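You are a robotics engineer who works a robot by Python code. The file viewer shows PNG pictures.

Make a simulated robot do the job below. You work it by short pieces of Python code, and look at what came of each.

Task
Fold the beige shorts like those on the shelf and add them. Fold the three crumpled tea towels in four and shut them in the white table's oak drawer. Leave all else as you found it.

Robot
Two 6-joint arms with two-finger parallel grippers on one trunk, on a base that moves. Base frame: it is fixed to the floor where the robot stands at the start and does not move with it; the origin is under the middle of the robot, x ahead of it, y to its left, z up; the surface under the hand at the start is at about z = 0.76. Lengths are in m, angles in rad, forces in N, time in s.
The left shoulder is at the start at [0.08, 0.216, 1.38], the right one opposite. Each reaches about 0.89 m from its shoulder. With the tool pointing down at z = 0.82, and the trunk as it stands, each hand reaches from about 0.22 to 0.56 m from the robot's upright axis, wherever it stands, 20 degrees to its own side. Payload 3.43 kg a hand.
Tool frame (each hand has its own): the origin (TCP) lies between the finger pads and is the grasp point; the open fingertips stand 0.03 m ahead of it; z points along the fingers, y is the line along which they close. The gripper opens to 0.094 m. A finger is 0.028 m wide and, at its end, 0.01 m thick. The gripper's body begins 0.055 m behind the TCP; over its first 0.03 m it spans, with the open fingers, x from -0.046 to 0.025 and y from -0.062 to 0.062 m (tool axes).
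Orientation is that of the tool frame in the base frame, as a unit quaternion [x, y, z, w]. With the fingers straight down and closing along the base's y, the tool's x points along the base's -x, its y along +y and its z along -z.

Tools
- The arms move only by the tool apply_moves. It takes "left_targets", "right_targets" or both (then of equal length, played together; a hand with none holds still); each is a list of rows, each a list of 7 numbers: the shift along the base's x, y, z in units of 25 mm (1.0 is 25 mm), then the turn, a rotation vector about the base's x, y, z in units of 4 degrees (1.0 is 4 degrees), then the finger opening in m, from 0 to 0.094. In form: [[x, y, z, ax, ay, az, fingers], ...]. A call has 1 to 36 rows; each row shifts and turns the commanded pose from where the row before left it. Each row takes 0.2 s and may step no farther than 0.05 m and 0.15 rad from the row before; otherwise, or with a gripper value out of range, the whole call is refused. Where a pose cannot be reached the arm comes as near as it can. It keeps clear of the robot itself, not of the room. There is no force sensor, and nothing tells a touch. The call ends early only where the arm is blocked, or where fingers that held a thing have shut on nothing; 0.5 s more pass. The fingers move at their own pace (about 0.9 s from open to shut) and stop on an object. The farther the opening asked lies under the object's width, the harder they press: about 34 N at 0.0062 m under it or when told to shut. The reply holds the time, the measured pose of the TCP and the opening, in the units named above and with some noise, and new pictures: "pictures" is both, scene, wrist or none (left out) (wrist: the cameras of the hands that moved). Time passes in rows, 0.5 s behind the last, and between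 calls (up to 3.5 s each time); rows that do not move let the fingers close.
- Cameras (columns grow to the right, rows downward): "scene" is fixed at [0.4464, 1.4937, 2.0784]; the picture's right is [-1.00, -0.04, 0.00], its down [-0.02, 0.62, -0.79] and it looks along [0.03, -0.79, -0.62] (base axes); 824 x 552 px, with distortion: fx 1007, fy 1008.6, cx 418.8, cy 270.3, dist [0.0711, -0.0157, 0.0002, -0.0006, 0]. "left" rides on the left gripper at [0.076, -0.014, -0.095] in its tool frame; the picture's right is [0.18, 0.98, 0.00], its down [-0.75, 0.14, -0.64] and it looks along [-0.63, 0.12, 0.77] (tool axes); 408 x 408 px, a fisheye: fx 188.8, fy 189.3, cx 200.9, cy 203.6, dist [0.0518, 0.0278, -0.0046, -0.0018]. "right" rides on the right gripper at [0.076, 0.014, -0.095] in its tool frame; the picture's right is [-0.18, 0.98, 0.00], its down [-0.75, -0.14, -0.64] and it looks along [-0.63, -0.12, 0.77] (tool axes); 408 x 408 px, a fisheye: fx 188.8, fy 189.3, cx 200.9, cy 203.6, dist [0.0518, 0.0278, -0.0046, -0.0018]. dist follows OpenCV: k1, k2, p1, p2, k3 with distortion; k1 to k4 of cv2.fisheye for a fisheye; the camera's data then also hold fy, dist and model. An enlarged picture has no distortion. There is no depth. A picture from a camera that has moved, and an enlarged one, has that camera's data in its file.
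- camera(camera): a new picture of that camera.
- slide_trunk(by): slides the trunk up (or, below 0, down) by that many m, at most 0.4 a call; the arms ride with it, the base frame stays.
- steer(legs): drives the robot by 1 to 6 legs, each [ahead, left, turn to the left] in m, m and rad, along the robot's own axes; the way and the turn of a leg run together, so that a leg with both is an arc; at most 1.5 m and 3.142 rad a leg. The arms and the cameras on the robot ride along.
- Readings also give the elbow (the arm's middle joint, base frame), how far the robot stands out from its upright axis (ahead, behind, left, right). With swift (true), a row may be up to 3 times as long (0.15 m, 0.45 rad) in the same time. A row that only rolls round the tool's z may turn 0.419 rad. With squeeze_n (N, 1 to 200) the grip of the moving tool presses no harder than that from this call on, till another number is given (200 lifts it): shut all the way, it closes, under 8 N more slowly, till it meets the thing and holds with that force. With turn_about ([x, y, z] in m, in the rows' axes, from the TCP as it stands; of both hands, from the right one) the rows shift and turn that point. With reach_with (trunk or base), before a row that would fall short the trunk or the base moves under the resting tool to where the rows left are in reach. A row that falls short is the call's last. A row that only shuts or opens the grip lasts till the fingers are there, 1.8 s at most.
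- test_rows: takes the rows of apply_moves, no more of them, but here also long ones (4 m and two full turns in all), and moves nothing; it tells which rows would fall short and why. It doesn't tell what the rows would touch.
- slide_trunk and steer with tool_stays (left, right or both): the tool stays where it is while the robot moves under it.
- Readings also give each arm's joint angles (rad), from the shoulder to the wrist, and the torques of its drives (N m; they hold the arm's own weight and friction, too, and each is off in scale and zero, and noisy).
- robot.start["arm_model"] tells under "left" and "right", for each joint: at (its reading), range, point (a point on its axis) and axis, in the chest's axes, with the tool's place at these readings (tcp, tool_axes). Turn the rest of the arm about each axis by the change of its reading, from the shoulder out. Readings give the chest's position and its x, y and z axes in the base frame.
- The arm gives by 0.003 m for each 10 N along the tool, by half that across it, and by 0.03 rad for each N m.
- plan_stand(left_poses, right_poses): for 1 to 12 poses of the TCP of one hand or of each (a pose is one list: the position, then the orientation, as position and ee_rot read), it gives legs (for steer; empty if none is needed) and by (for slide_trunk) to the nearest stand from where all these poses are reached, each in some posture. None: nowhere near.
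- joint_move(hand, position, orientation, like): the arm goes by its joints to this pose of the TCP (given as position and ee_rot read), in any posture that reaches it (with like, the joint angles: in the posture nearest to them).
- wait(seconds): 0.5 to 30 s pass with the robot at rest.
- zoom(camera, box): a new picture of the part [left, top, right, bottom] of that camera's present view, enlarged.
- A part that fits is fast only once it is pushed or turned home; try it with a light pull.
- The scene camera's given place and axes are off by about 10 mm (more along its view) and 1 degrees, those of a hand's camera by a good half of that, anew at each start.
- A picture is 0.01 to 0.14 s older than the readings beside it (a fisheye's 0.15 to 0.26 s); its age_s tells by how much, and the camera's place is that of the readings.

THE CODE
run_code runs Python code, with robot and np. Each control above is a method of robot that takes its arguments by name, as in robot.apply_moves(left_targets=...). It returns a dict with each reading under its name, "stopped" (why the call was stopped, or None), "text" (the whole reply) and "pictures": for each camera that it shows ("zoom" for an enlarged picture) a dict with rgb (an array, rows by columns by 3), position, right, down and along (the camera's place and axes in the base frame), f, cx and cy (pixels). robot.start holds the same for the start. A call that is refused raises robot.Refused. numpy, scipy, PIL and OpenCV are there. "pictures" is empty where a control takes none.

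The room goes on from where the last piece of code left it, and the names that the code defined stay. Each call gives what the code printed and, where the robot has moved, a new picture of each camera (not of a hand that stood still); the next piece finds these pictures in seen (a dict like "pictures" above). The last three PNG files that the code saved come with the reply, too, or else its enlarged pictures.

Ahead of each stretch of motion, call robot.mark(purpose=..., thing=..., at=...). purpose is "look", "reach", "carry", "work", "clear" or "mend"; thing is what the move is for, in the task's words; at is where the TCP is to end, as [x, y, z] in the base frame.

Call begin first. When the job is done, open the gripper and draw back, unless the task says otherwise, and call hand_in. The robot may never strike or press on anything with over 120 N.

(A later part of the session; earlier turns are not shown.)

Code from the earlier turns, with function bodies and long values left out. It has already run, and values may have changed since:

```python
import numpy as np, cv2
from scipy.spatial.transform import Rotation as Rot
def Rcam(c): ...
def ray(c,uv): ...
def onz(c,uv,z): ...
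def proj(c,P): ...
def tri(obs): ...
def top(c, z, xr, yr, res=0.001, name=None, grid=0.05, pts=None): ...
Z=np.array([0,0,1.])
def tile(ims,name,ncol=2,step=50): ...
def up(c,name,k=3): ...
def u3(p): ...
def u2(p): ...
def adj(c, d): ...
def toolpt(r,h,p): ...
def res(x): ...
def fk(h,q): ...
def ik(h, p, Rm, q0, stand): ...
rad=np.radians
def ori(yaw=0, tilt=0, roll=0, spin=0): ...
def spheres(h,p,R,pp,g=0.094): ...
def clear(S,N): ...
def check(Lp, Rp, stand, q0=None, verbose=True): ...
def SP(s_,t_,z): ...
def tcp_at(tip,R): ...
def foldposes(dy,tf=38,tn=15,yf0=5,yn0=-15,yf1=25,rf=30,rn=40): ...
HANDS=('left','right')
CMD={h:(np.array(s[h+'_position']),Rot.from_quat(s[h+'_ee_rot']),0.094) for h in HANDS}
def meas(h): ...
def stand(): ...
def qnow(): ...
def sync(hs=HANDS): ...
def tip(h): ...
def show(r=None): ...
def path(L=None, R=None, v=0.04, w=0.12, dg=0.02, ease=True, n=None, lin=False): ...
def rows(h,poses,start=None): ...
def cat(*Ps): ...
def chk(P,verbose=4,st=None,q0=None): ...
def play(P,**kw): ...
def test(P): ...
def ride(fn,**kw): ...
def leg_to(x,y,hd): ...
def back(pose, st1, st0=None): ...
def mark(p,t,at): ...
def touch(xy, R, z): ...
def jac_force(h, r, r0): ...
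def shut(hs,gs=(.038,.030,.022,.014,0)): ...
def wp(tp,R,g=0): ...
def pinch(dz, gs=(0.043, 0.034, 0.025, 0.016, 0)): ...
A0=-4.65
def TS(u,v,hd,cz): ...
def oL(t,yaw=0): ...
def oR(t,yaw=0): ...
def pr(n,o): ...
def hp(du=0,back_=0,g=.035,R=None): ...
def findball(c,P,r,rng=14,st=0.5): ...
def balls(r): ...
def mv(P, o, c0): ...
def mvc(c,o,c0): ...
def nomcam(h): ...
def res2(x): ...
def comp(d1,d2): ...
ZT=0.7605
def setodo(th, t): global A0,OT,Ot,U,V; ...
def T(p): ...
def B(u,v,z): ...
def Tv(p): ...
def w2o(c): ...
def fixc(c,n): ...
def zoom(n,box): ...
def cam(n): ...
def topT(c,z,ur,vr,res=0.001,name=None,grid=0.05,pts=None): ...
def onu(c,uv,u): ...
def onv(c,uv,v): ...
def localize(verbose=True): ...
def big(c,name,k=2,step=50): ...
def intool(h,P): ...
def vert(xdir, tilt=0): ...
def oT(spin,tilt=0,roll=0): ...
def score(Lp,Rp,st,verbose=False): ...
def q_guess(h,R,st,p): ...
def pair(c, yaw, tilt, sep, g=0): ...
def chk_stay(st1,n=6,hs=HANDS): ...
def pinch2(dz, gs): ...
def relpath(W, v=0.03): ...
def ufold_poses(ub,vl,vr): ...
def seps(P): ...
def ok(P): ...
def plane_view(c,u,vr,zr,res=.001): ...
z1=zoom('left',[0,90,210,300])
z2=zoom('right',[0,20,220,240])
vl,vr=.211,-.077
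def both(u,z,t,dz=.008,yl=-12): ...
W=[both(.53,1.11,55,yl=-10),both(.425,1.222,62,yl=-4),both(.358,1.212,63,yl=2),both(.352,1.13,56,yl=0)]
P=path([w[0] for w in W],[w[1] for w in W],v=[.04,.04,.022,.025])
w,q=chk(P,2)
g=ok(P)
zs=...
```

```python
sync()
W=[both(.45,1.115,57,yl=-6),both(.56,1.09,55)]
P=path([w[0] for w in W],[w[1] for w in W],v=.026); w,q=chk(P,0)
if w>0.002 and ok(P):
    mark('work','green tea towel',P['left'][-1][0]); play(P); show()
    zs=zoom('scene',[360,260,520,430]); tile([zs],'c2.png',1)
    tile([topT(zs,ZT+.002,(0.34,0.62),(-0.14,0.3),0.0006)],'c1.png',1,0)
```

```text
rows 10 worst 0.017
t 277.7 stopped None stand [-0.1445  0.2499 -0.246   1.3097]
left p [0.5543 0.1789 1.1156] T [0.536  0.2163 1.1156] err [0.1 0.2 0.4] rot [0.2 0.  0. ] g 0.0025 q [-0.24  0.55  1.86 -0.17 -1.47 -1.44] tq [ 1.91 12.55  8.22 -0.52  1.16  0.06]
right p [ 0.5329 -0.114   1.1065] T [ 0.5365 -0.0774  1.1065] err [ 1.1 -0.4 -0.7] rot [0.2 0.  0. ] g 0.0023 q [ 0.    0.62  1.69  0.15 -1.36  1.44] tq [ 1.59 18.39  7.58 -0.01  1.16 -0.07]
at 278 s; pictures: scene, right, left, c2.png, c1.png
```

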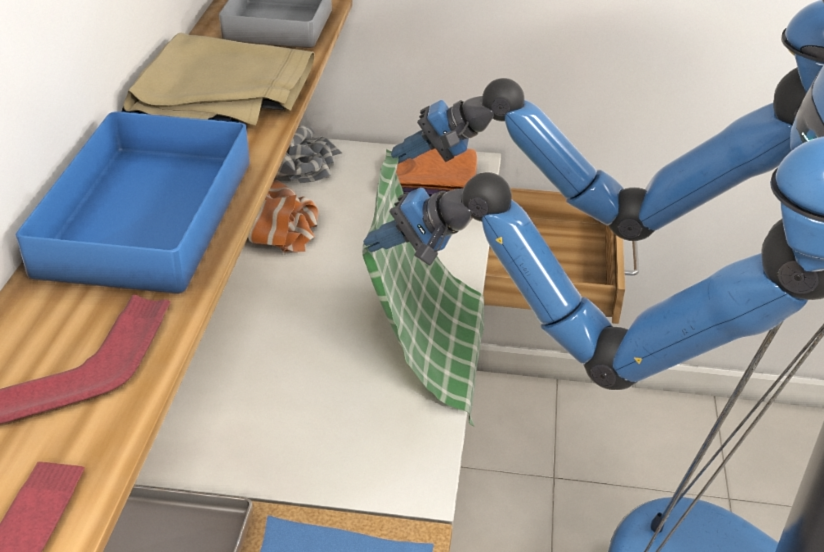

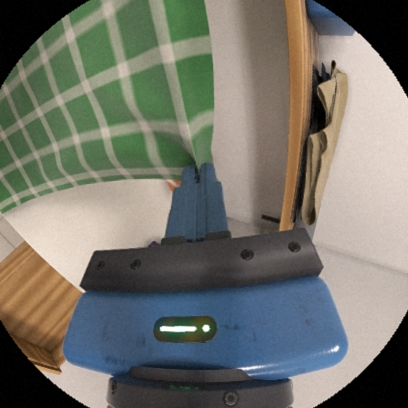

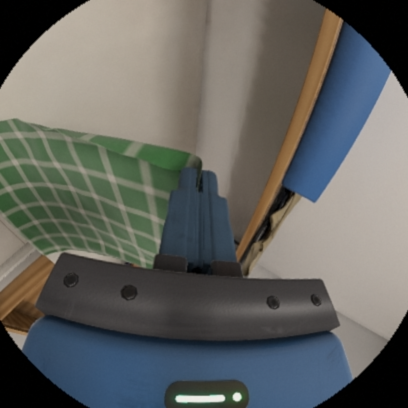

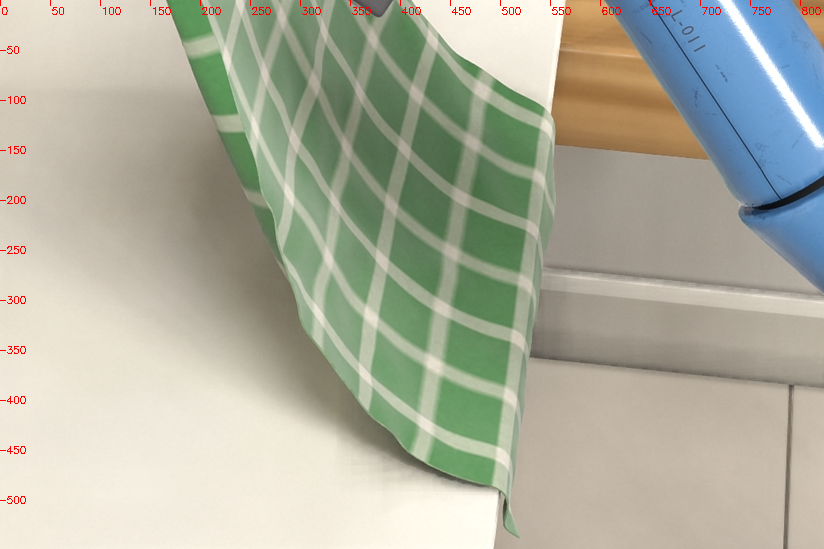

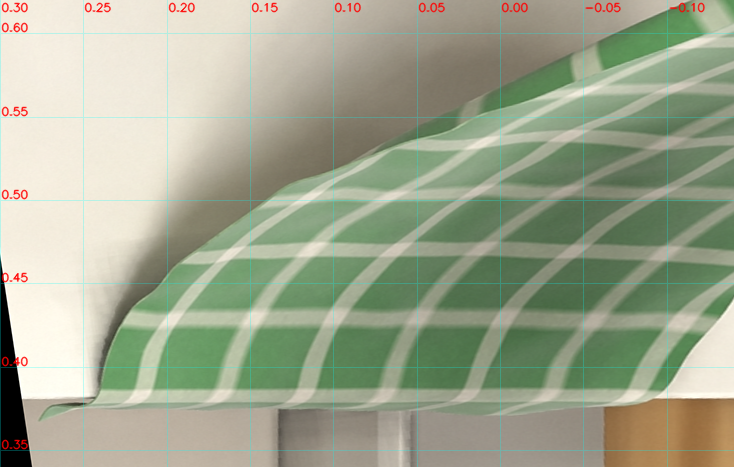

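```python
W=[both(.638,1.04,51,yl=-14),both(.655,.962,46,yl=-15)]
P=path([w[0] for w in W],[w[1] for w in W],v=.026); w,q=chk(P,0)
if w>0.002 and ok(P):
    mark('work','green tea towel',P['left'][-1][0]); play(P); show()
    zs=zoom('scene',[305,260,495,430]); tile([zs],'c2.png',1); cl=cam('left'); cr=cam('right')
    rg=((0.36,0.72),(-0.13,0.29),0.0007)
    tile([topT(zs,ZT+.002,*rg),topT(cl,ZT+.002,*rg),topT(cr,ZT+.002,*rg)],'c1.png',3,0)
```

```text
rows 9 worst 0.084
t 282.3 stopped None stand [-0.1445  0.2499 -0.246   1.3097]
left p [0.6525 0.1731 0.9913] T [0.6344 0.2179 0.9913] err [0.3 1.3 0.5] rot [-0.2 -0.3 -0. ] g 0.0025 q [-0.15  0.69  1.24 -0.04 -1.13 -1.51] tq [ 2.67 15.69  9.71 -0.33  0.77  0.02]
right p [ 0.6296 -0.1207  0.9832] T [ 0.6335 -0.0768  0.9832] err [0.1 0.2 0.4] rot [-0.1  0.  -0.1] g 0.0023 q [-0.03  0.85  0.92  0.12 -0.97  1.4 ] tq [ 1.36 22.    8.29 -0.02  0.92 -0.07]
at 282 s; pictures: scene, right, left, c2.png, c1.png
```

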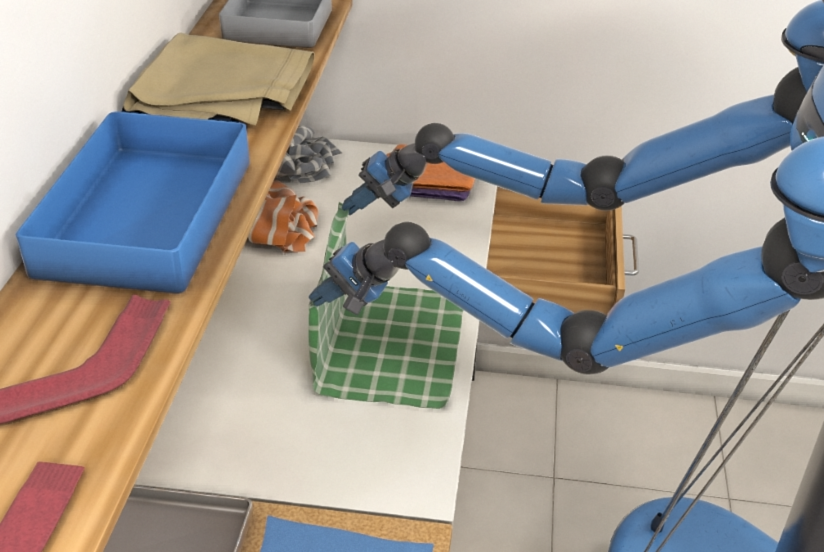

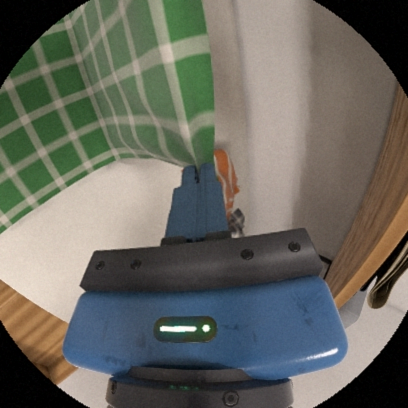

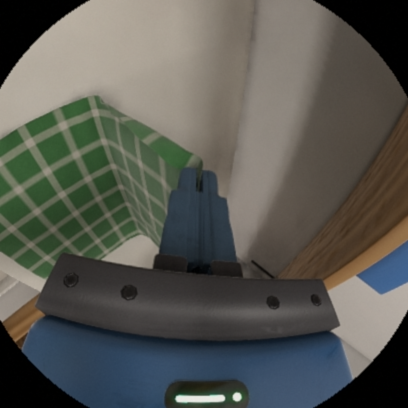

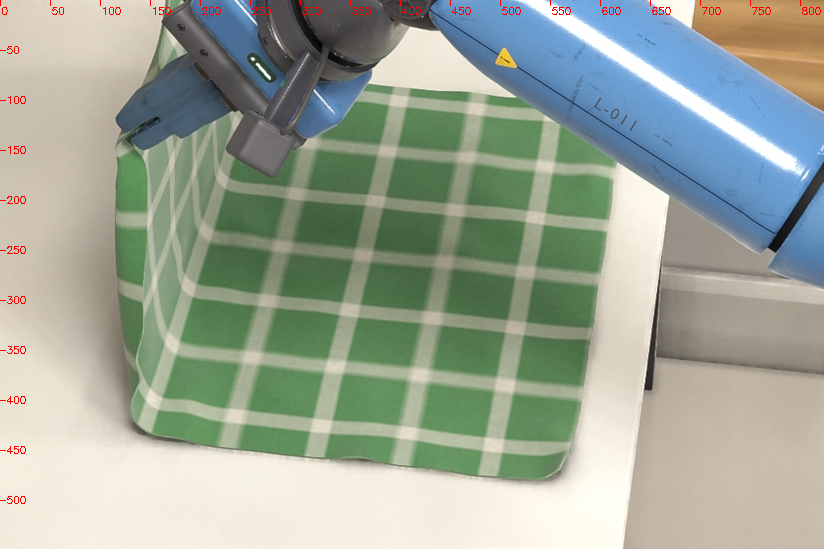

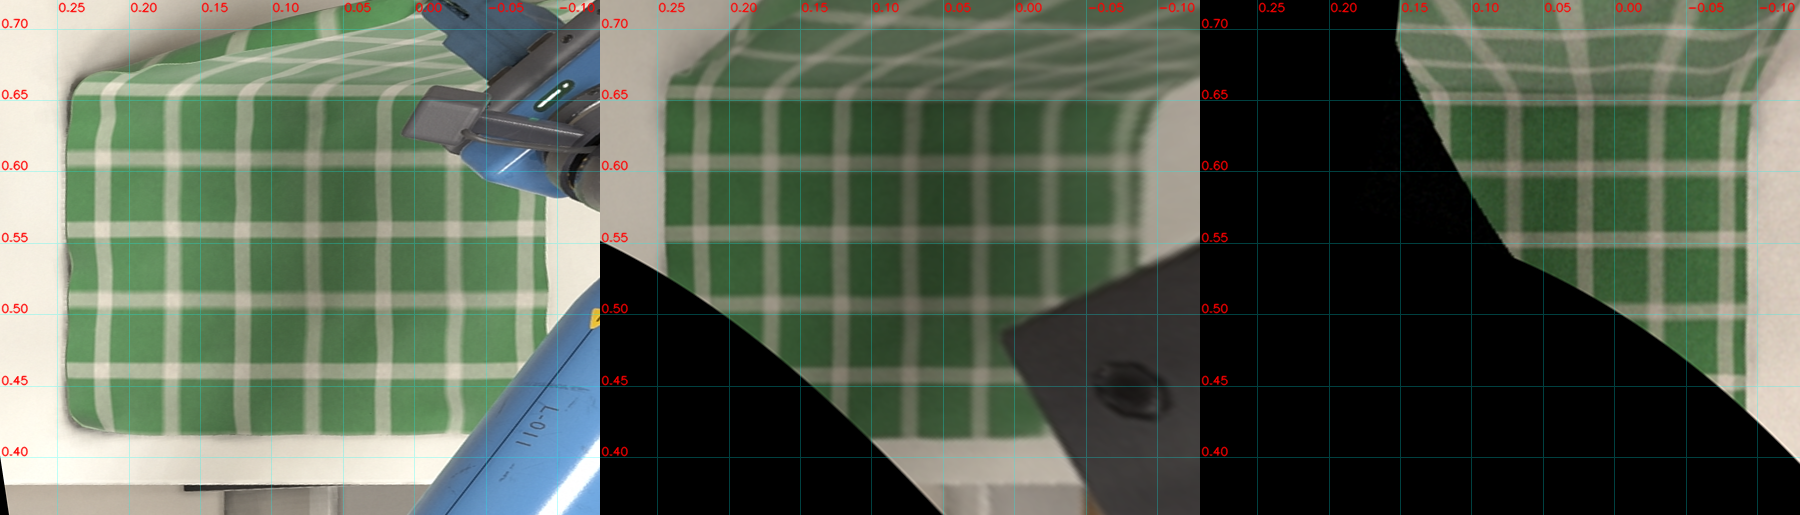

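```python
Lw=[wp(B(.54,.213,.895),oL(46,-19)),wp(B(.452,.213,.785),oL(45,-22))]
Rw=[wp(B(.555,-.076,.89),ori(A0,41,0,-90)),wp(B(.481,-.076,.785),ori(A0,36,0,-90))]
P=path(Lw,Rw,v=.027); w,q=chk(P,4)
if w>0.002 and ok(P):
    mark('work','green tea towel',P['left'][-1][0]); play(P); show()
    zs=zoom('scene',[305,260,495,430]); tile([zs],'c2.png',1); cl=cam('left'); cr=cam('right')
    rg=((0.36,0.72),(-0.13,0.29),0.0007)
    tile([topT(zs,ZT+.005,*rg),topT(cl,ZT+.005,*rg),topT(cr,ZT+.005,*rg)],'c1.png',3,0)
```

```text
0 l e0.000 q[-0.15  0.66  1.28 -0.04 -1.14 -1.51] dq0.04 m0.86 (0.125, 'shelf', 'body') | r e0.000 q[-0.03  0.82  0.97  0.12 -1.    1.41] dq0.05 m0.93 (0.127, 'shelf', 'body') | arms 0.158 body/cam
 4 l e0.000 q[-0.19  0.39  1.57 -0.03 -1.16 -1.53] dq0.07 m0.85 (0.166, 'table', 'body') | r e0.000 q[-0.01  0.58  1.27  0.12 -1.13  1.4 ] dq0.05 m0.88 (0.167, 'table', 'body') | arms 0.165 body/cam
 8 l e0.000 q[-0.23  0.16  1.65 -0.03 -1.03 -1.53] dq0.05 m0.91 (0.092, 'table', 'body') | r e0.000 q[ 0.    0.41  1.37  0.12 -1.12  1.38] dq0.04 m0.89 (0.102, 'table', 'body') | arms 0.172 body/cam
11 l e0.000 q[-0.26  0.07  1.61 -0.04 -0.9  -1.52] dq0.02 m0.95 (0.046, 'table', 'body') | r e0.000 q[ 0.01  0.34  1.33  0.12 -1.05  1.36] dq0.01 m0.95 (0.057, 'table', 'body') | arms 0.176 body/cam
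rows 12 worst 0.046
t 285.1 stopped None stand [-0.1445  0.2499 -0.246   1.3098]
left p [0.4512 0.1921 0.8068] T [0.4322 0.2218 0.8068] err [-0.1  0.8  0.6] rot [-0.2 -0.5 -0.1] g 0.0025 q [-0.26  0.07  1.62 -0.04 -0.89 -1.52] tq [ 2.66  7.3   9.52 -0.43  0.7  -0.01]
right p [ 0.4599 -0.1074  0.8092] T [ 0.4633 -0.0762  0.8092] err [-0.1 -0.2 -0.1] rot [ 0.2  0.1 -0.3] g 0.0023 q [ 0.01  0.34  1.33  0.12 -1.06  1.37] tq [ 1.69 15.91  8.27 -0.29  0.79  0.  ]
at 285 s; pictures: scene, right, left, c2.png, c1.png
```

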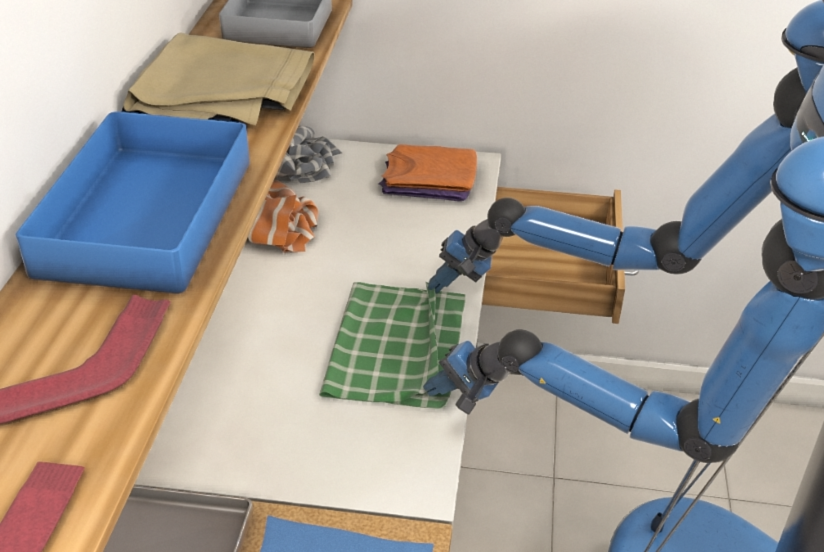

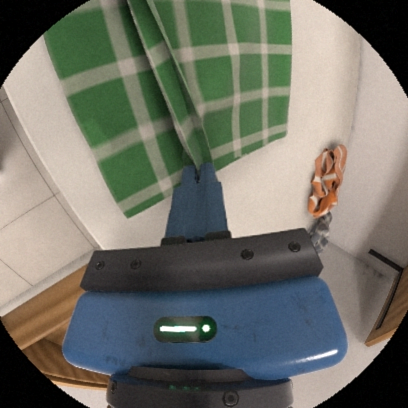

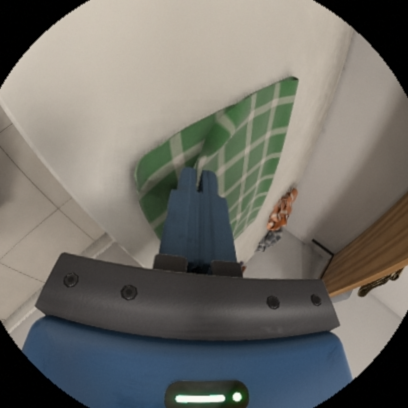

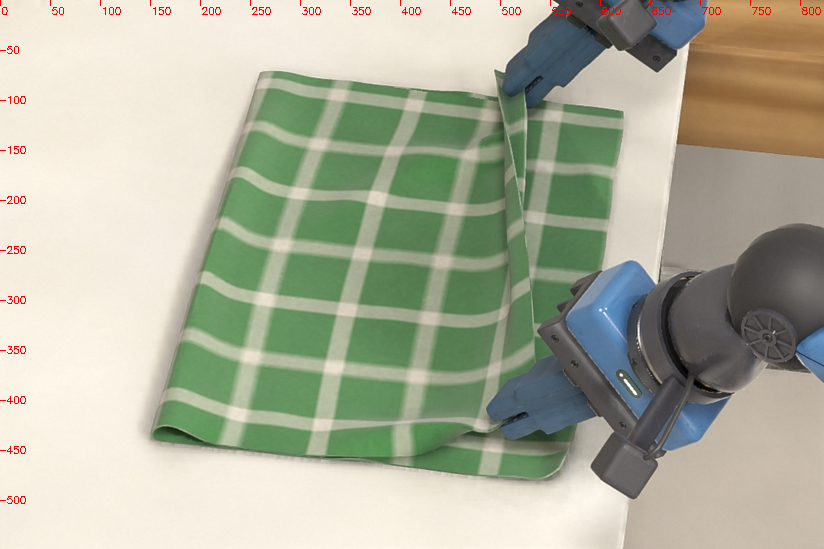

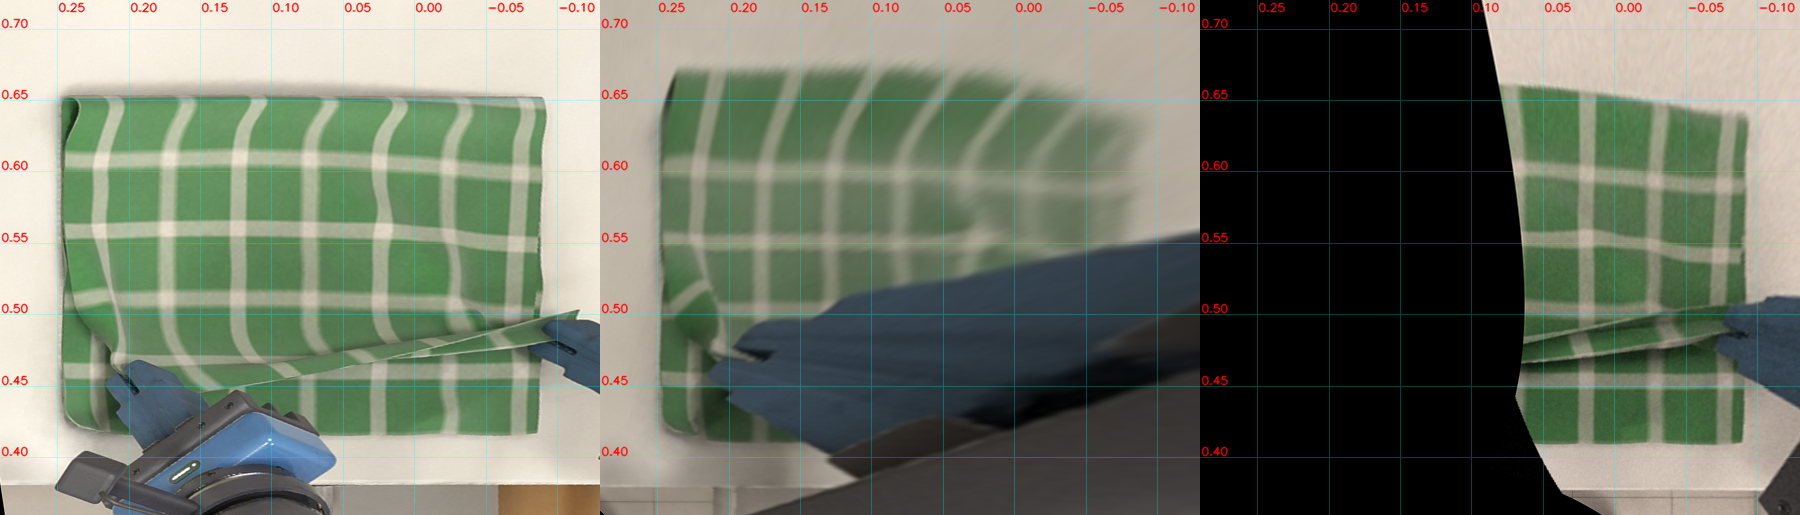

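```python
RLe=oL(45,-22); RRe=ori(A0,36,0,-90); zl=RLe.apply([0,0,1])
P0=path([wp(B(.448,.214,.776),RLe)],[wp(B(.466,-.076,.775),RRe)],v=.009,ease=False)
mark('work','green tea towel',P0['left'][-1][0]); play(P0)
tl=B(.448,.214,.776)
Lw=[wp(tl+Z*.003,RLe,.016),wp(tl+Z*.004-zl*.012,RLe,.022),wp(tl-zl*.04+Z*.005,RLe,.03),wp(B(.42,.225,.84),oL(38,-30),.045),wp(B(.47,.21,.87),oL(30,-42),.06)]
Rw=[wp(B(.466,-.076,.780),ori(A0,28,0,-90),.025),wp(B(.467,-.076,.776),ori(A0,12,0,-90),.042),wp(B(.462,-.076,.7735),ori(A0,4,0,-90),.042),wp(B(.405,-.076,.7735),ori(A0,4,0,-90),.042),wp(B(.395,-.065,.815),ori(A0,4,0,-78),.05)]
P=path(Lw,Rw,v=[.02,.02,.02,.018,.03],dg=.013,ease=False,lin=True); w,q=chk(P,3)
for k in P['right']: print(T(k[0]+k[1].apply([0,k[2]/2+.005,.03])).round(3),T(k[0]+k[1].apply([0,-k[2]/2-.005,.03])).round(3),round(k[2],3))
```

```text
0 l e0.000 q[-0.26  0.06  1.6  -0.04 -0.88 -1.51] dq0.01 m0.96 (0.041, 'table', 'body') | r e0.000 q[ 0.01  0.33  1.34  0.11 -1.12  1.37] dq0.08 m0.88 (0.054, 'table', 'finger') | arms 0.177 body/cam
 3 l e0.000 q[-0.26  0.04  1.65 -0.04 -0.91 -1.51] dq0.02 m0.91 (0.051, 'table', 'body') | r e0.000 q[-0.01  0.53  1.12  0.04 -1.37  1.41] dq0.11 m0.63 (0.057, 'table', 'finger') | arms 0.188 body/cam
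 6 l e0.000 q[-0.25  0.    1.81 -0.   -1.06 -1.57] dq0.07 m0.76 (0.081, 'table', 'finger') | r e0.000 q[-0.02  0.64  0.95  0.01 -1.52  1.42] dq0.08 m0.49 (0.059, 'table', 'finger') | arms 0.198 finger/cam
 9 l e0.000 q[-0.19  0.1   1.83  0.12 -1.31 -1.76] dq0.09 m0.70 (0.109, 'table', 'finger') | r e0.000 q[-0.01  0.47  1.24  0.01 -1.65  1.38] dq0.09 m0.36 (0.066, 'table', 'finger') | arms 0.183 finger/cam
11 l e0.000 q[-0.15  0.33  1.66  0.2  -1.5  -1.94] dq0.11 m0.50 (0.136, 'table', 'finger') | r e0.000 q[-0.03  0.45  1.39  0.01 -1.77  1.22] dq0.08 m0.24 (0.102, 'table', 'finger') | arms 0.169 body/cam
rows 12 worst 0.035
[ 0.475 -0.076  0.783] [ 0.457 -0.076  0.771] 0.012
[ 0.481 -0.076  0.788] [ 0.451 -0.076  0.772] 0.024
[ 0.485 -0.076  0.786] [ 0.447 -0.076  0.771] 0.031
[ 0.49  -0.076  0.783] [ 0.444 -0.076  0.77 ] 0.038
[ 0.491 -0.076  0.78 ] [ 0.44  -0.076  0.771] 0.042
[ 0.489 -0.076  0.776] [ 0.437 -0.076  0.772] 0.042
[ 0.474 -0.076  0.775] [ 0.423 -0.076  0.772] 0.042
[ 0.458 -0.076  0.775] [ 0.406 -0.076  0.772] 0.042
[ 0.441 -0.076  0.775] [ 0.39  -0.076  0.772] 0.042
[ 0.43  -0.073  0.782] [ 0.377 -0.075  0.778] 0.043
[ 0.427 -0.066  0.799] [ 0.371 -0.073  0.796] 0.047
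[ 0.424 -0.059  0.817] [ 0.366 -0.071  0.813] 0.05
at 286 s; pictures: scene, right, left
```

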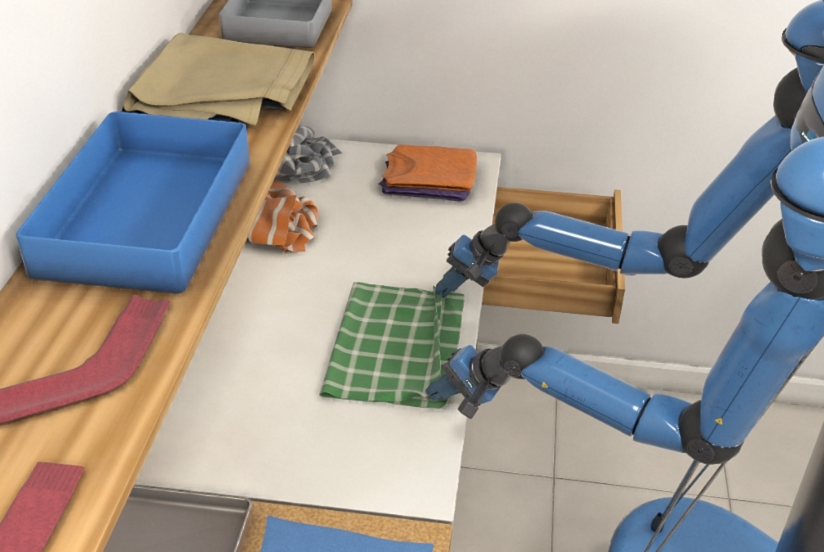

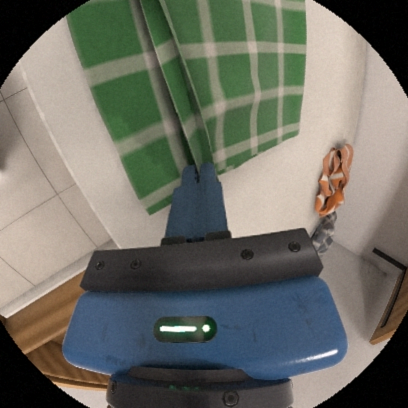

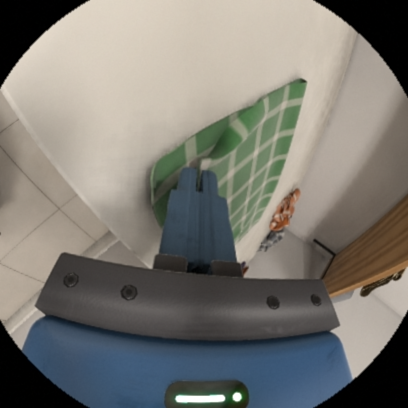

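```python
P1={h:[(CMD[h][0],CMD[h][1],.016)] for h in HANDS}
for h in HANDS: P[h]=[(p,R,max(g,.016)) for p,R,g in P[h]]
P=cat(P1,P)
mark('clear','green tea towel',P['left'][-1][0]); play(P); show()
zs=zoom('scene',[305,260,495,430]); tile([zs],'c2.png',1); cl=cam('left'); cr=cam('right')
rg=((0.36,0.72),(-0.13,0.29),0.0007)
tile([topT(zs,ZT+.005,*rg),topT(cl,ZT+.005,*rg),topT(cr,ZT+.005,*rg)],'c1.png',3,0)
```

```text
t 290.3 stopped None stand [-0.1445  0.2499 -0.246   1.3097]
left p [0.4783 0.1884 0.896 ] T [0.4595 0.2201 0.896 ] err [0.7 0.  0. ] rot [-0.2 -0.4 -0.4] g 0.0603 q [-0.15  0.33  1.66  0.2  -1.5  -1.95] tq [ 0.32 11.28  8.63  0.    0.72  0.1 ]
right p [ 0.3922 -0.0916  0.8456] T [ 0.3946 -0.0655  0.8456] err [ 1.6 -0.6  0.7] rot [-0.2  0.1 -0.2] g 0.0504 q [-0.02  0.46  1.38  0.01 -1.77  1.22] tq [ 0.   16.63  7.37  0.14  0.08 -0.04]
at 290 s; pictures: scene, right, left, c2.png, c1.png
```

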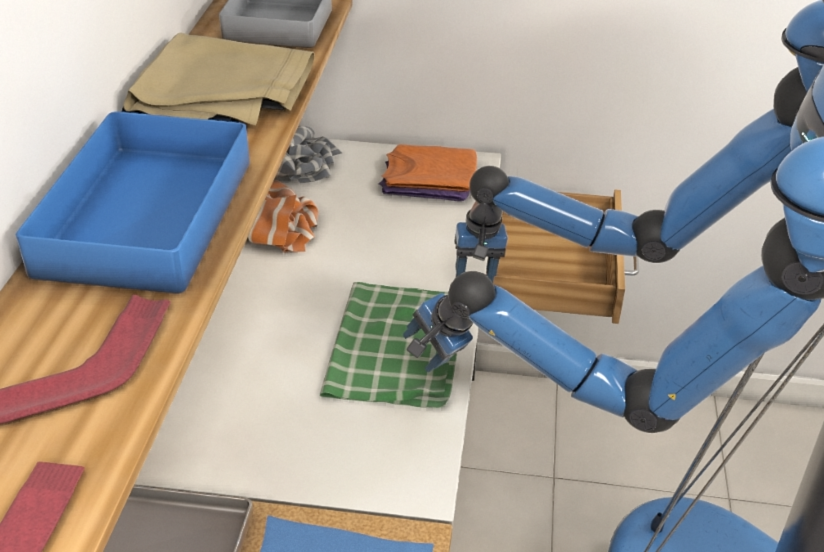

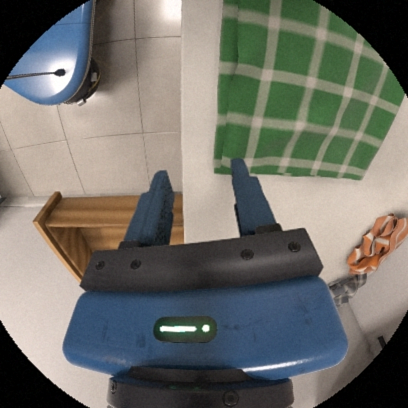

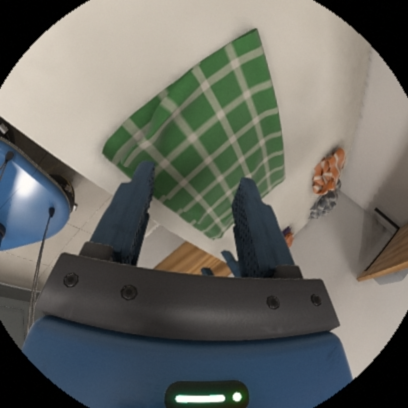

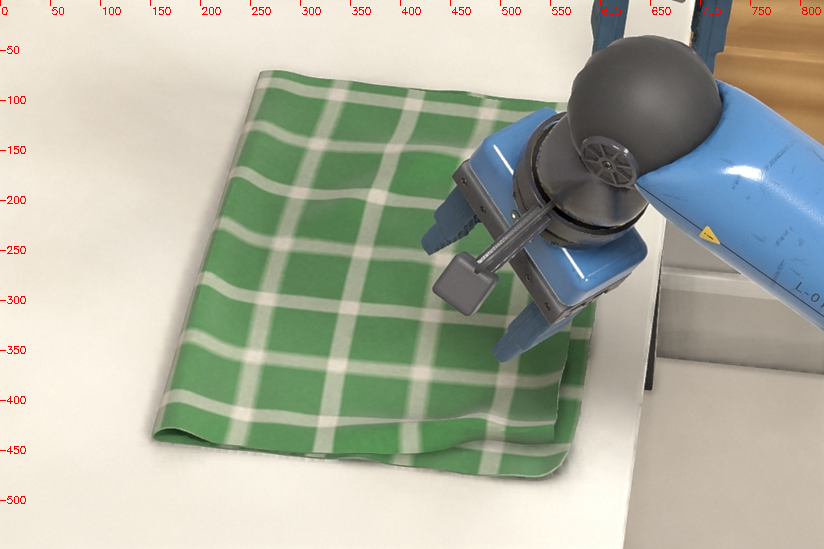

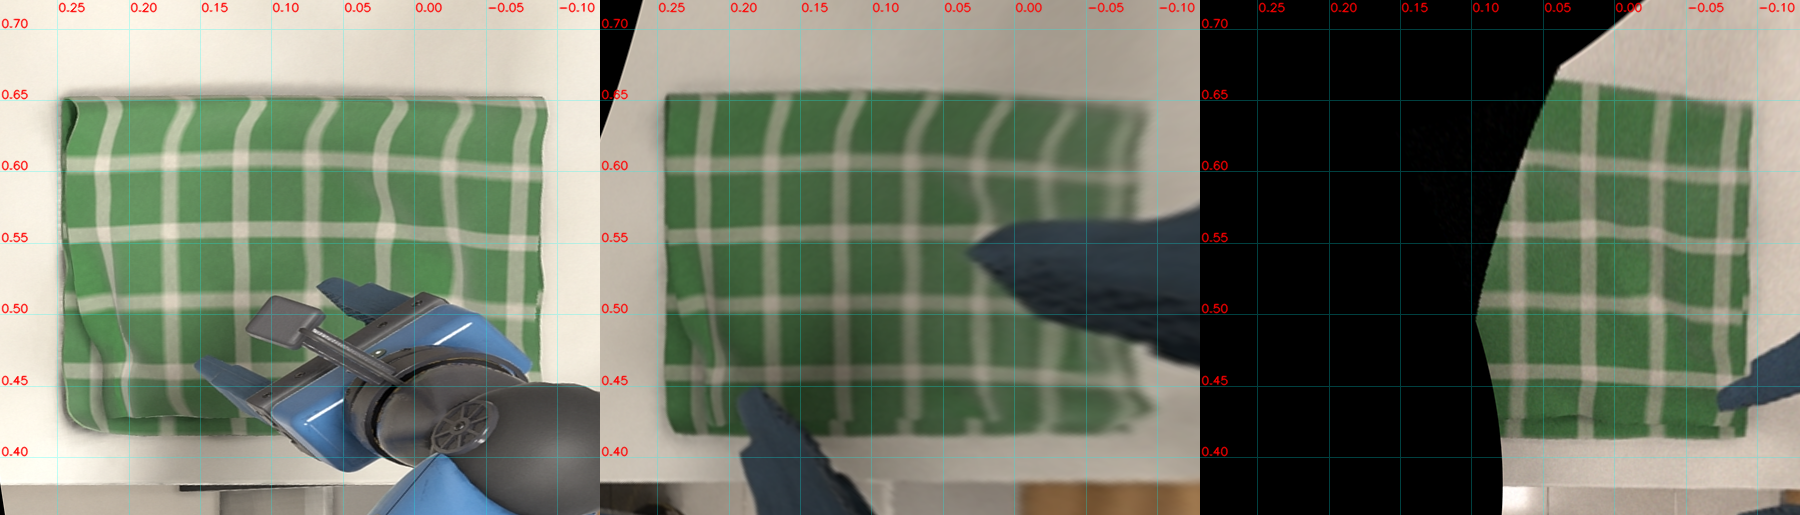

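```python
vc=.0765; uF,uN=.631,.424; sep=uF-uN
RF=oL(0,-90+.01); RN=ori(A0,5,0,0)
def pick_poses(vc,uF,uN):
    sep=uF-uN; um=(uF+uN)/2
    return [((touch(B(uF,vc,0)[:2],RF,.76),RF,.072),(touch(B(uN,vc,0)[:2],RN,.76),RN,.072)),pair(B(um,vc,.83),-88,6,sep),pair(B(um-.03,vc-.025,.92),-74,22,sep)]
best=[]
for hd in (-15,-22,-30,-38):
    for ub in (-.12,-.09,-.06,-.03):
      for vb in (.1,.14,.18,.22,.26):
        st=TS(ub,vb,hd,1.31); W=pick_poses(vc,uF,uN)
        best.append((round(float(score([w[0] for w in W],[w[1] for w in W],st)),3),hd,ub,vb))
best.sort(reverse=True); print(best[:20])
score([w[0] for w in W],[w[1] for w in W],TS(-.07,.2,-30,1.31),True)
```

```text
[(0.011, -38, -0.09, 0.26), (0.006, -38, -0.09, 0.22), (0.003, -38, -0.06, 0.26), (0.0, -38, -0.06, 0.22), (-0.005, -38, -0.09, 0.18), (-0.007, -38, -0.06, 0.18), (-0.009, -38, -0.12, 0.18), (-0.01, -38, -0.06, 0.14), (-0.011, -30, -0.09, 0.18), (-0.012, -30, -0.09, 0.14), (-0.015, -38, -0.09, 0.14), (-0.022, -30, -0.09, 0.1), (-0.022, -38, -0.06, 0.1), (-0.022, -38, -0.12, 0.22), (-0.024, -38, -0.12, 0.14), (-0.025, -38, -0.09, 0.1), (-0.026, -30, -0.12, 0.1), (-0.035, -38, -0.03, 0.26), (-0.046, -30, -0.09, 0.22), (-0.055, -38, -0.03, 0.22)]
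 0 l e0.000 q[ 0.05  0.78  0.64 -0.   -1.42 -2.67] dq0.46 m0.34 (0.048, 'table', 'finger') | r e0.000 q[-0.72  0.5   1.14 -0.02 -1.56  0.2 ] dq0.20 m0.45 (0.049, 'table', 'finger') | arms 0.030 fore/fore
 1 l e0.000 q[ 0.09  0.68  1.04  0.09 -1.68 -2.66] dq0.40 m0.33 (0.081, 'shelf', 'fore') | r e0.000 q[-0.75  0.58  1.23 -0.11 -1.82  0.17] dq0.27 m0.19 (0.117, 'table', 'finger') | arms 0.008 fore/fore
 2 l e0.000 q[ 0.15  0.5   1.59  0.31 -1.84 -2.37] dq0.55 m0.16 (0.091, 'shelf', 'cam') | r e0.016 q[-0.8   0.5   1.59 -0.44 -2.01 -0.22] dq0.39 m0.00 (0.203, 'table', 'finger') | arms 0.056 fore/fore
at 290 s; pictures: none, as the robot has not moved
```

```python
def pair2(c,yaw,tilt,sep,g=0,lean=5):
    # as pair, the right hand leaning outward along the ridge
    D=Rot.from_euler('z',rad(A0+yaw))*Rot.from_euler('y',-rad(tilt)); d=D.apply([0,1,0])
    return wp(c+d*sep/2,D*ori(0,0,0,-90),g),wp(c-d*sep/2,D*ori(0,0,-lean,90),g)
a,b=pair2(B(.5275,vc,.76),-90,0,sep); print((b[1]*RN.inv()).magnitude(),(a[1]*RF.inv()).magnitude())
def pick_poses(vc,uF,uN):
    sep=uF-uN; um=(uF+uN)/2
    return [pair2(B(um,vc,.76),-89.9,0,sep,.072),pair2(B(um,vc,.80),-89,2,sep),pair2(B(um,vc-.005,.86),-80,14,sep),pair2(B(um-.005,vc-.03,.92),-64,28,sep)]
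best=[]
for hd in (-15,-22,-30,-38):
    for ub in (-.12,-.09,-.06,-.03):
      for vb in (.1,.14,.18,.22,.26):
        st=TS(ub,vb,hd,1.31); W=pick_poses(vc,uF,uN)
        best.append((round(float(score([w[0] for w in W],[w[1] for w in W],st)),3),hd,ub,vb))
best.sort(reverse=True); print(best[:20])
score([w[0] for w in W],[w[1] for w in W],TS(-.07,.2,-30,1.31),True)
```

```text
7.478494351916307e-17 0.00017453292519937336
[(0.033, -38, -0.09, 0.26), (0.032, -38, -0.06, 0.26), (0.023, -38, -0.03, 0.26), (0.023, -38, -0.06, 0.22), (0.022, -30, -0.06, 0.22), (0.022, -38, -0.03, 0.22), (0.02, -38, -0.09, 0.22), (0.017, -30, -0.06, 0.18), (0.016, -30, -0.03, 0.26), (0.016, -38, -0.03, 0.18), (0.015, -30, -0.09, 0.18), (0.014, -30, -0.03, 0.22), (0.012, -22, -0.06, 0.18), (0.012, -30, -0.03, 0.18), (0.01, -38, -0.06, 0.18), (0.008, -22, -0.06, 0.14), (0.008, -30, -0.03, 0.14), (0.007, -22, -0.03, 0.22), (0.006, -38, -0.09, 0.18), (0.006, -38, -0.12, 0.18)]
 0 l e0.000 q[ 0.05  0.78  0.64 -0.   -1.42 -2.66] dq0.46 m0.34 (0.048, 'table', 'finger') | r e0.000 q[-0.72  0.49  1.15 -0.02 -1.56  0.2 ] dq0.21 m0.45 (0.047, 'table', 'finger') | arms 0.032 fore/fore
 1 l e0.000 q[ 0.06  0.72  0.88  0.03 -1.59 -2.66] dq0.24 m0.34 (0.087, 'table', 'finger') | r e0.000 q[-0.73  0.5   1.27 -0.05 -1.69  0.18] dq0.13 m0.32 (0.087, 'table', 'finger') | arms 0.022 fore/fore
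 2 l e0.000 q[ 0.15  0.6   1.26  0.21 -1.73 -2.55] dq0.37 m0.28 (0.084, 'shelf', 'fore') | r e0.000 q[-0.78  0.51  1.41 -0.26 -1.84 -0.01] dq0.21 m0.16 (0.145, 'table', 'finger') | arms 0.038 fore/fore
 3 l e0.000 q[ 0.2   0.45  1.64  0.34 -1.73 -2.24] dq0.38 m0.28 (0.097, 'shelf', 'cam') | r e0.000 q[-0.77  0.45  1.64 -0.48 -1.85 -0.42] dq0.41 m0.15 (0.202, 'table', 'finger') | arms 0.087 fore/fore
at 290 s; pictures: none, as the robot has not moved
```

```python
stP=TS(-.065,.24,-36,stand()[3])
P=path([wp(B(.57,.135,.85),ori(A0-25,24,0,-140),.072)],[wp(B(.415,.03,.825),ori(A0,5,-4,0),.072)],w=.14); w,q=chk(P,4)
a=np.array(stand())
for f in (.5,1):
    w2,q=check([P['left'][-1]],[P['right'][-1]],tuple(a+(np.array(stP)-a)*f),q,True); w=min(w,w2)
if w>.005 and ok(P):
    mark('reach','green tea towel',B(uF,vc,.79)); play(P)
    r=ride(robot.steer,legs=[leg_to(*stP[:3])],tool_stays='both'); localize(); show()
    zs=zoom('scene',[305,260,495,430]); cl=cam('left'); cr=cam('right')
    rg=((0.36,0.72),(-0.13,0.29),0.0007)
    tile([topT(zs,ZT+.003,*rg),topT(cl,ZT+.003,*rg),topT(cr,ZT+.003,*rg)],'c1.png',3,0)
    z2=zoom('right',[120,90,320,240]); tile([topT(z2,ZT+.002,(.37,.47),(0,.16),.0002,grid=.01)],'c2.png',1,0)
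```

```text
0 l e0.000 q[-0.16  0.34  1.64  0.19 -1.5  -1.96] dq0.02 m0.51 (0.135, 'table', 'finger') | r e0.000 q[-0.03  0.45  1.39  0.01 -1.77  1.17] dq0.05 m0.24 (0.102, 'table', 'finger') | arms 0.164 body/cam
 4 l e0.000 q[-0.21  0.48  1.41  0.12 -1.44 -2.15] dq0.06 m0.57 (0.13, 'table', 'finger') | r e0.000 q[-0.09  0.46  1.39  0.03 -1.76  0.74] dq0.11 m0.24 (0.104, 'table', 'finger') | arms 0.140 body/cam
 8 l e0.000 q[-0.26  0.64  1.13  0.04 -1.34 -2.33] dq0.08 m0.67 (0.126, 'table', 'finger') | r e0.000 q[-0.15  0.47  1.38  0.06 -1.76  0.28] dq0.11 m0.25 (0.107, 'table', 'finger') | arms 0.090 body/body
11 l e0.000 q[-0.28  0.75  0.92 -0.01 -1.25 -2.43] dq0.04 m0.57 (0.124, 'table', 'finger') | r e0.000 q[-0.18  0.49  1.36  0.07 -1.76  0.02] dq0.05 m0.25 (0.109, 'table', 'finger') | arms 0.078 body/body
rows 12 worst 0.036
 0 l e0.000 q[-0.08  0.43  1.47 -0.02 -1.48 -2.4 ] dq0.55 m0.52 (0.124, 'table', 'finger') | r e0.000 q[-0.41  0.5   1.35  0.07 -1.75  0.02] dq0.23 m0.25 (0.109, 'table', 'finger') | arms 0.078 body/body
 0 l e0.000 q[ 0.13  0.19  1.83 -0.02 -1.6  -2.39] dq0.36 m0.41 (0.124, 'table', 'finger') | r e0.000 q[-0.62  0.5   1.34  0.07 -1.75  0.  ] dq0.21 m0.25 (0.109, 'table', 'finger') | arms 0.078 body/body
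localize 3 [0.0023 0.0014 0.0021] [ 0.7  0.6 -0.1 -0.5 -1.1 -0.2] total -0.44
t 298.1 stopped None stand [-0.0403  0.251  -0.693   1.3097]
left p [0.5754 0.1121 0.8779] T [0.5644 0.1542 0.8779] err [0. 0. 0.] rot [0. 0. 0.] g 0.0703 q [ 0.14  0.18  1.84 -0.01 -1.6  -2.4 ] tq [ 0.53  9.22  8.5  -0.14  0.66  0.07]
right p [0.4229 0.0082 0.8553] T [0.4203 0.0389 0.8553] err [0. 0. 0.] rot [0. 0. 0.] g 0.0714 q [-0.62  0.5   1.34  0.07 -1.75  0.01] tq [ 0.49 16.99  7.32  0.2   0.07 -0.06]
at 298 s; pictures: scene, right, left, c1.png, c2.png
```

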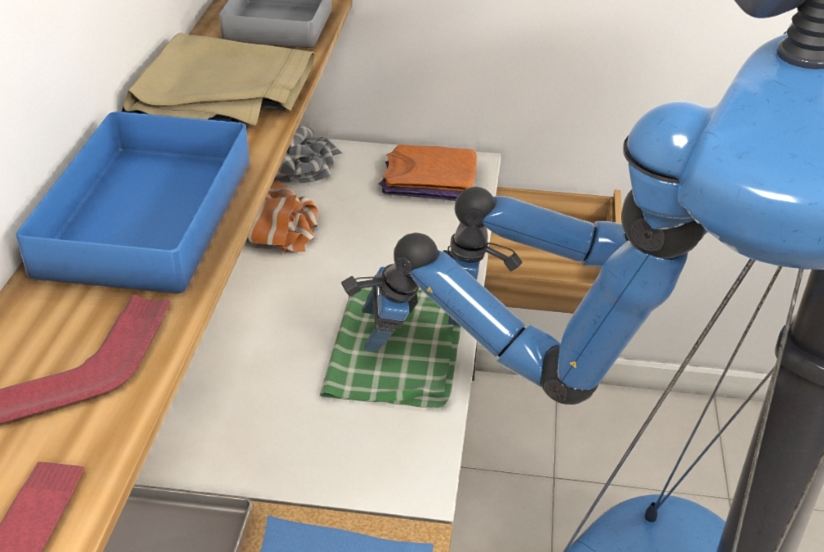

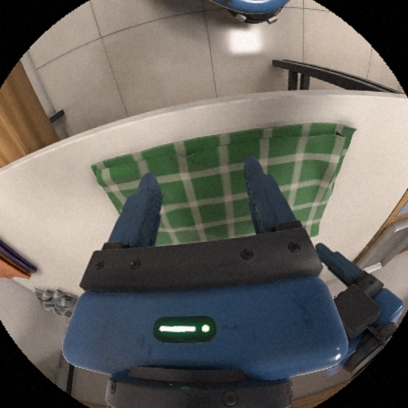

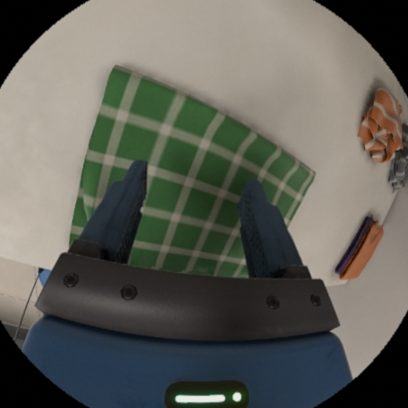

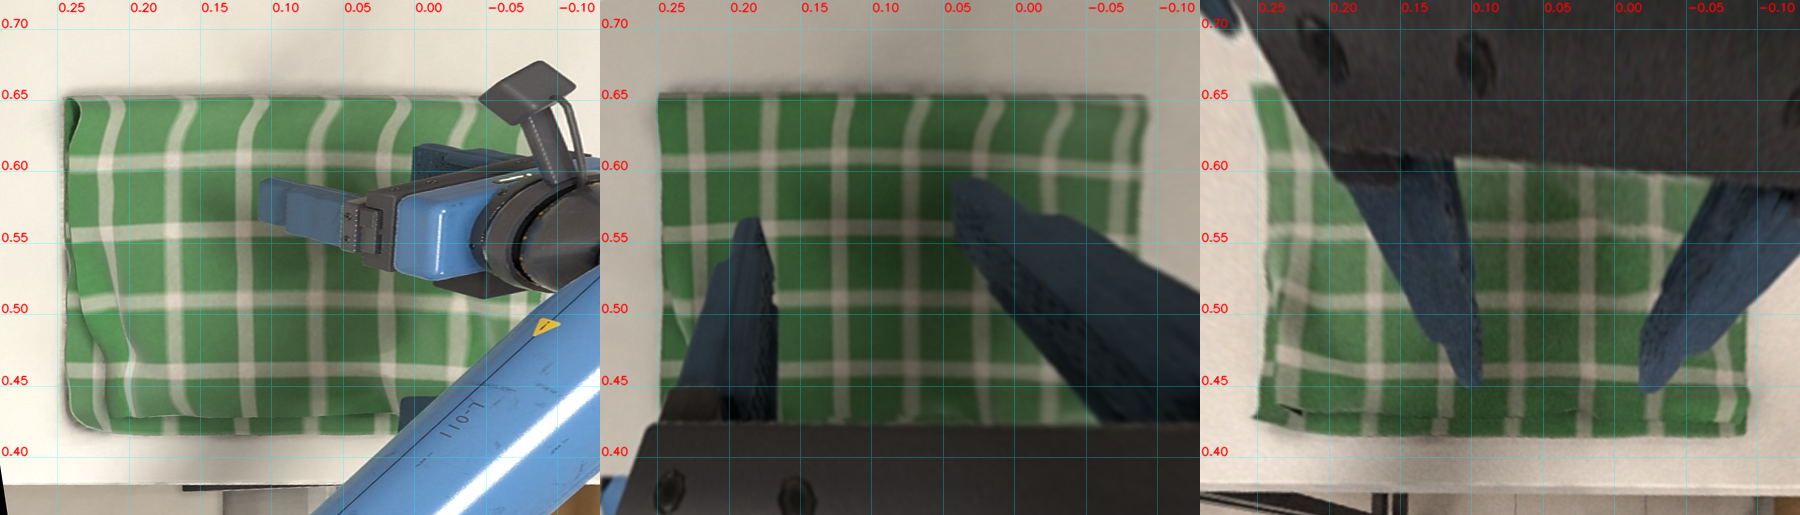

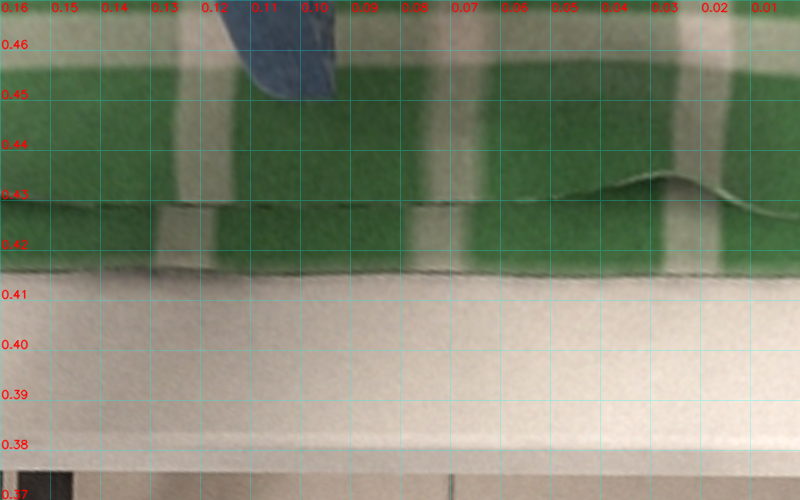

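```python
vc=.0775; RF=oL(0,-90+.01); RN=ori(A0,5,0,0)
pF=tcp_at(B(.632,vc,.7600),RF); pN=tcp_at(B(.4245,vc,.7612),RN)
P=path([(pF+Z*.032,RF,.072),(pF,RF,.072)],[(pN+Z*.03,RN,.072),(pN,RN,.072)],v=[.03,.013]); w,q=chk(P,0)
if w>.005 and ok(P):
    mark('reach','green tea towel',pF); play(P); show()
    z2=zoom('right',[110,100,300,240]); up(z2,'c2.png',2)
```

```text
rows 9 worst 0.033
t 300.2 stopped None stand [-0.0403  0.251  -0.693   1.3099]
left p [0.6368 0.0301 0.7924] T [0.6319 0.0772 0.7924] err [-0.1 -0.3  2.4] rot [-0.1 -0.1 -0.1] g 0.0703 q [ 0.08  0.74  0.71  0.   -1.46 -2.61] tq [ 0.31 14.11  6.7  -0.08  0.    0.09]
right p [0.4274 0.0464 0.7929] T [0.4219 0.0773 0.7929] err [-0.  -0.2  1.8] rot [ 0.1 -0.3 -0.3] g 0.0714 q [-0.72  0.5   1.14 -0.01 -1.55  0.11] tq [-0.14 15.1   6.27  0.18 -0.01 -0.08]
at 300 s; pictures: scene, right, left, c2.png
```

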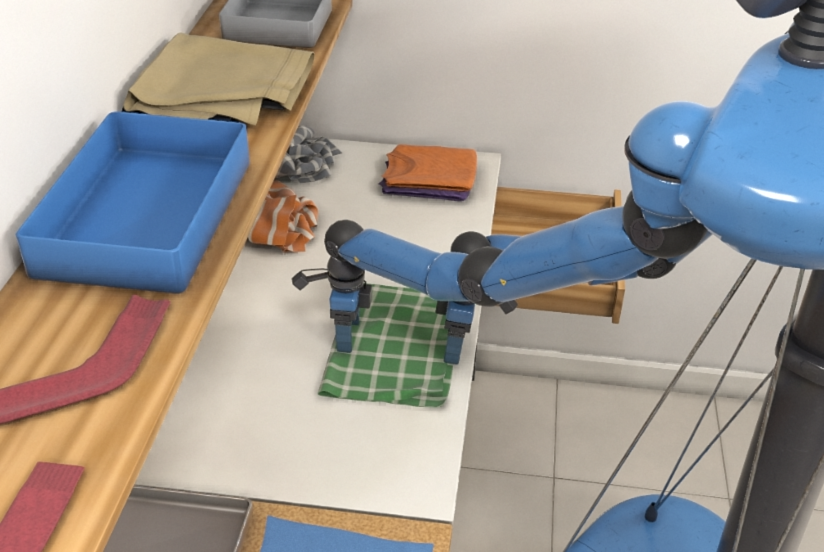

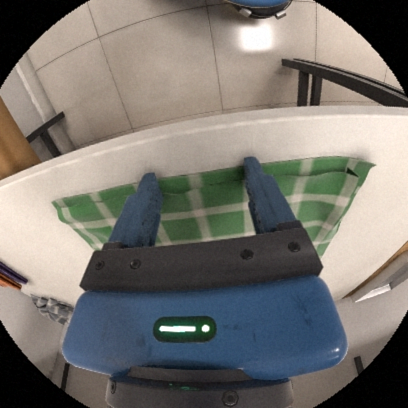

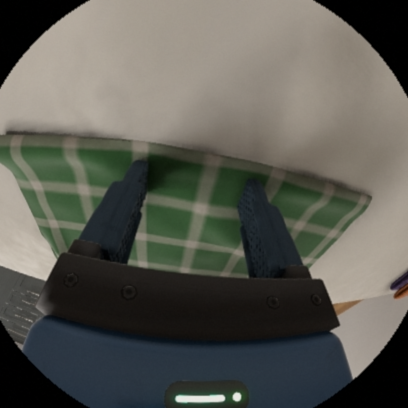

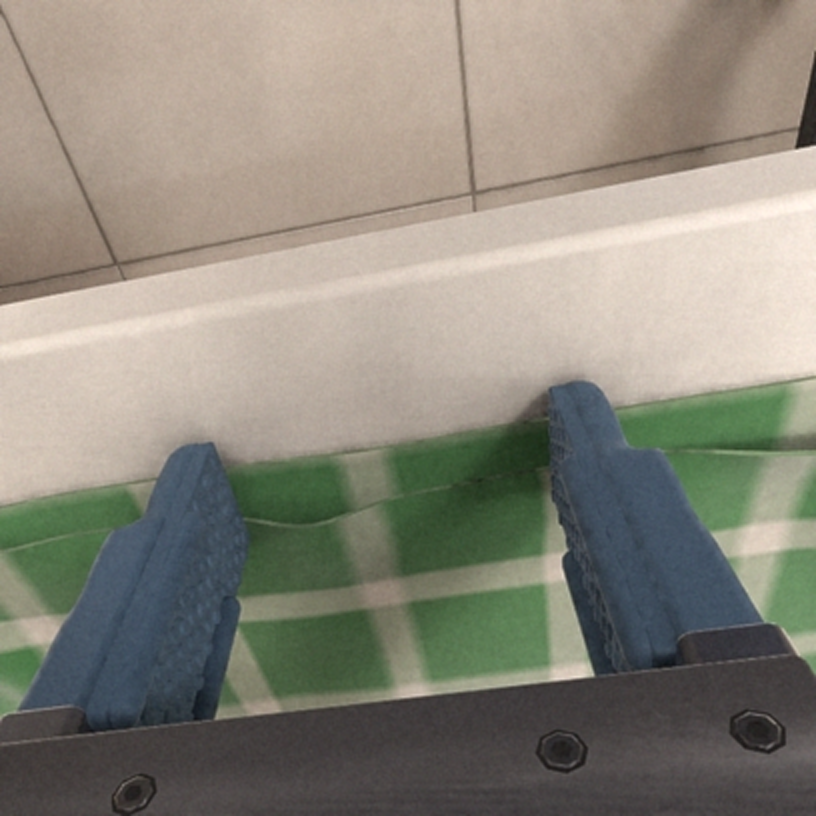

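```python
mark('work','green tea towel',pF)
play(pinch2({'left':.0008,'right':.0014},(.058,.044,.030,.016,0))); show()
z2=zoom('right',[130,110,280,230]); z1=zoom('left',[130,110,280,230]); zs=zoom('scene',[305,270,485,420])
tile([cv2.resize(z['rgb'],None,fx=2,fy=2,interpolation=cv2.INTER_CUBIC) for z in (z1,z2)],'c3.png',2,0); tile([zs],'c2.png',1)
```

```text
t 308.1 stopped None stand [-0.0403  0.251  -0.693   1.3098]
left p [0.6371 0.0298 0.7923] T [0.6322 0.0769 0.7923] err [ 0.2 -0.6  3.1] rot [-0.5 -0.3 -0.2] g 0.0069 q [ 0.08  0.74  0.72  0.   -1.46 -2.61] tq [ 1.36 12.85  5.96 -0.27  0.16  0.07]
right p [0.4278 0.047  0.7926] T [0.4222 0.078  0.7926] err [0.4 0.4 2.9] rot [-0.4 -0.4 -0.3] g 0.0067 q [-0.72  0.5   1.14 -0.02 -1.55  0.11] tq [-0.06 13.35  5.25  0.29 -0.32 -0.08]
at 308 s; pictures: scene, right, left, c3.png, c2.png
```

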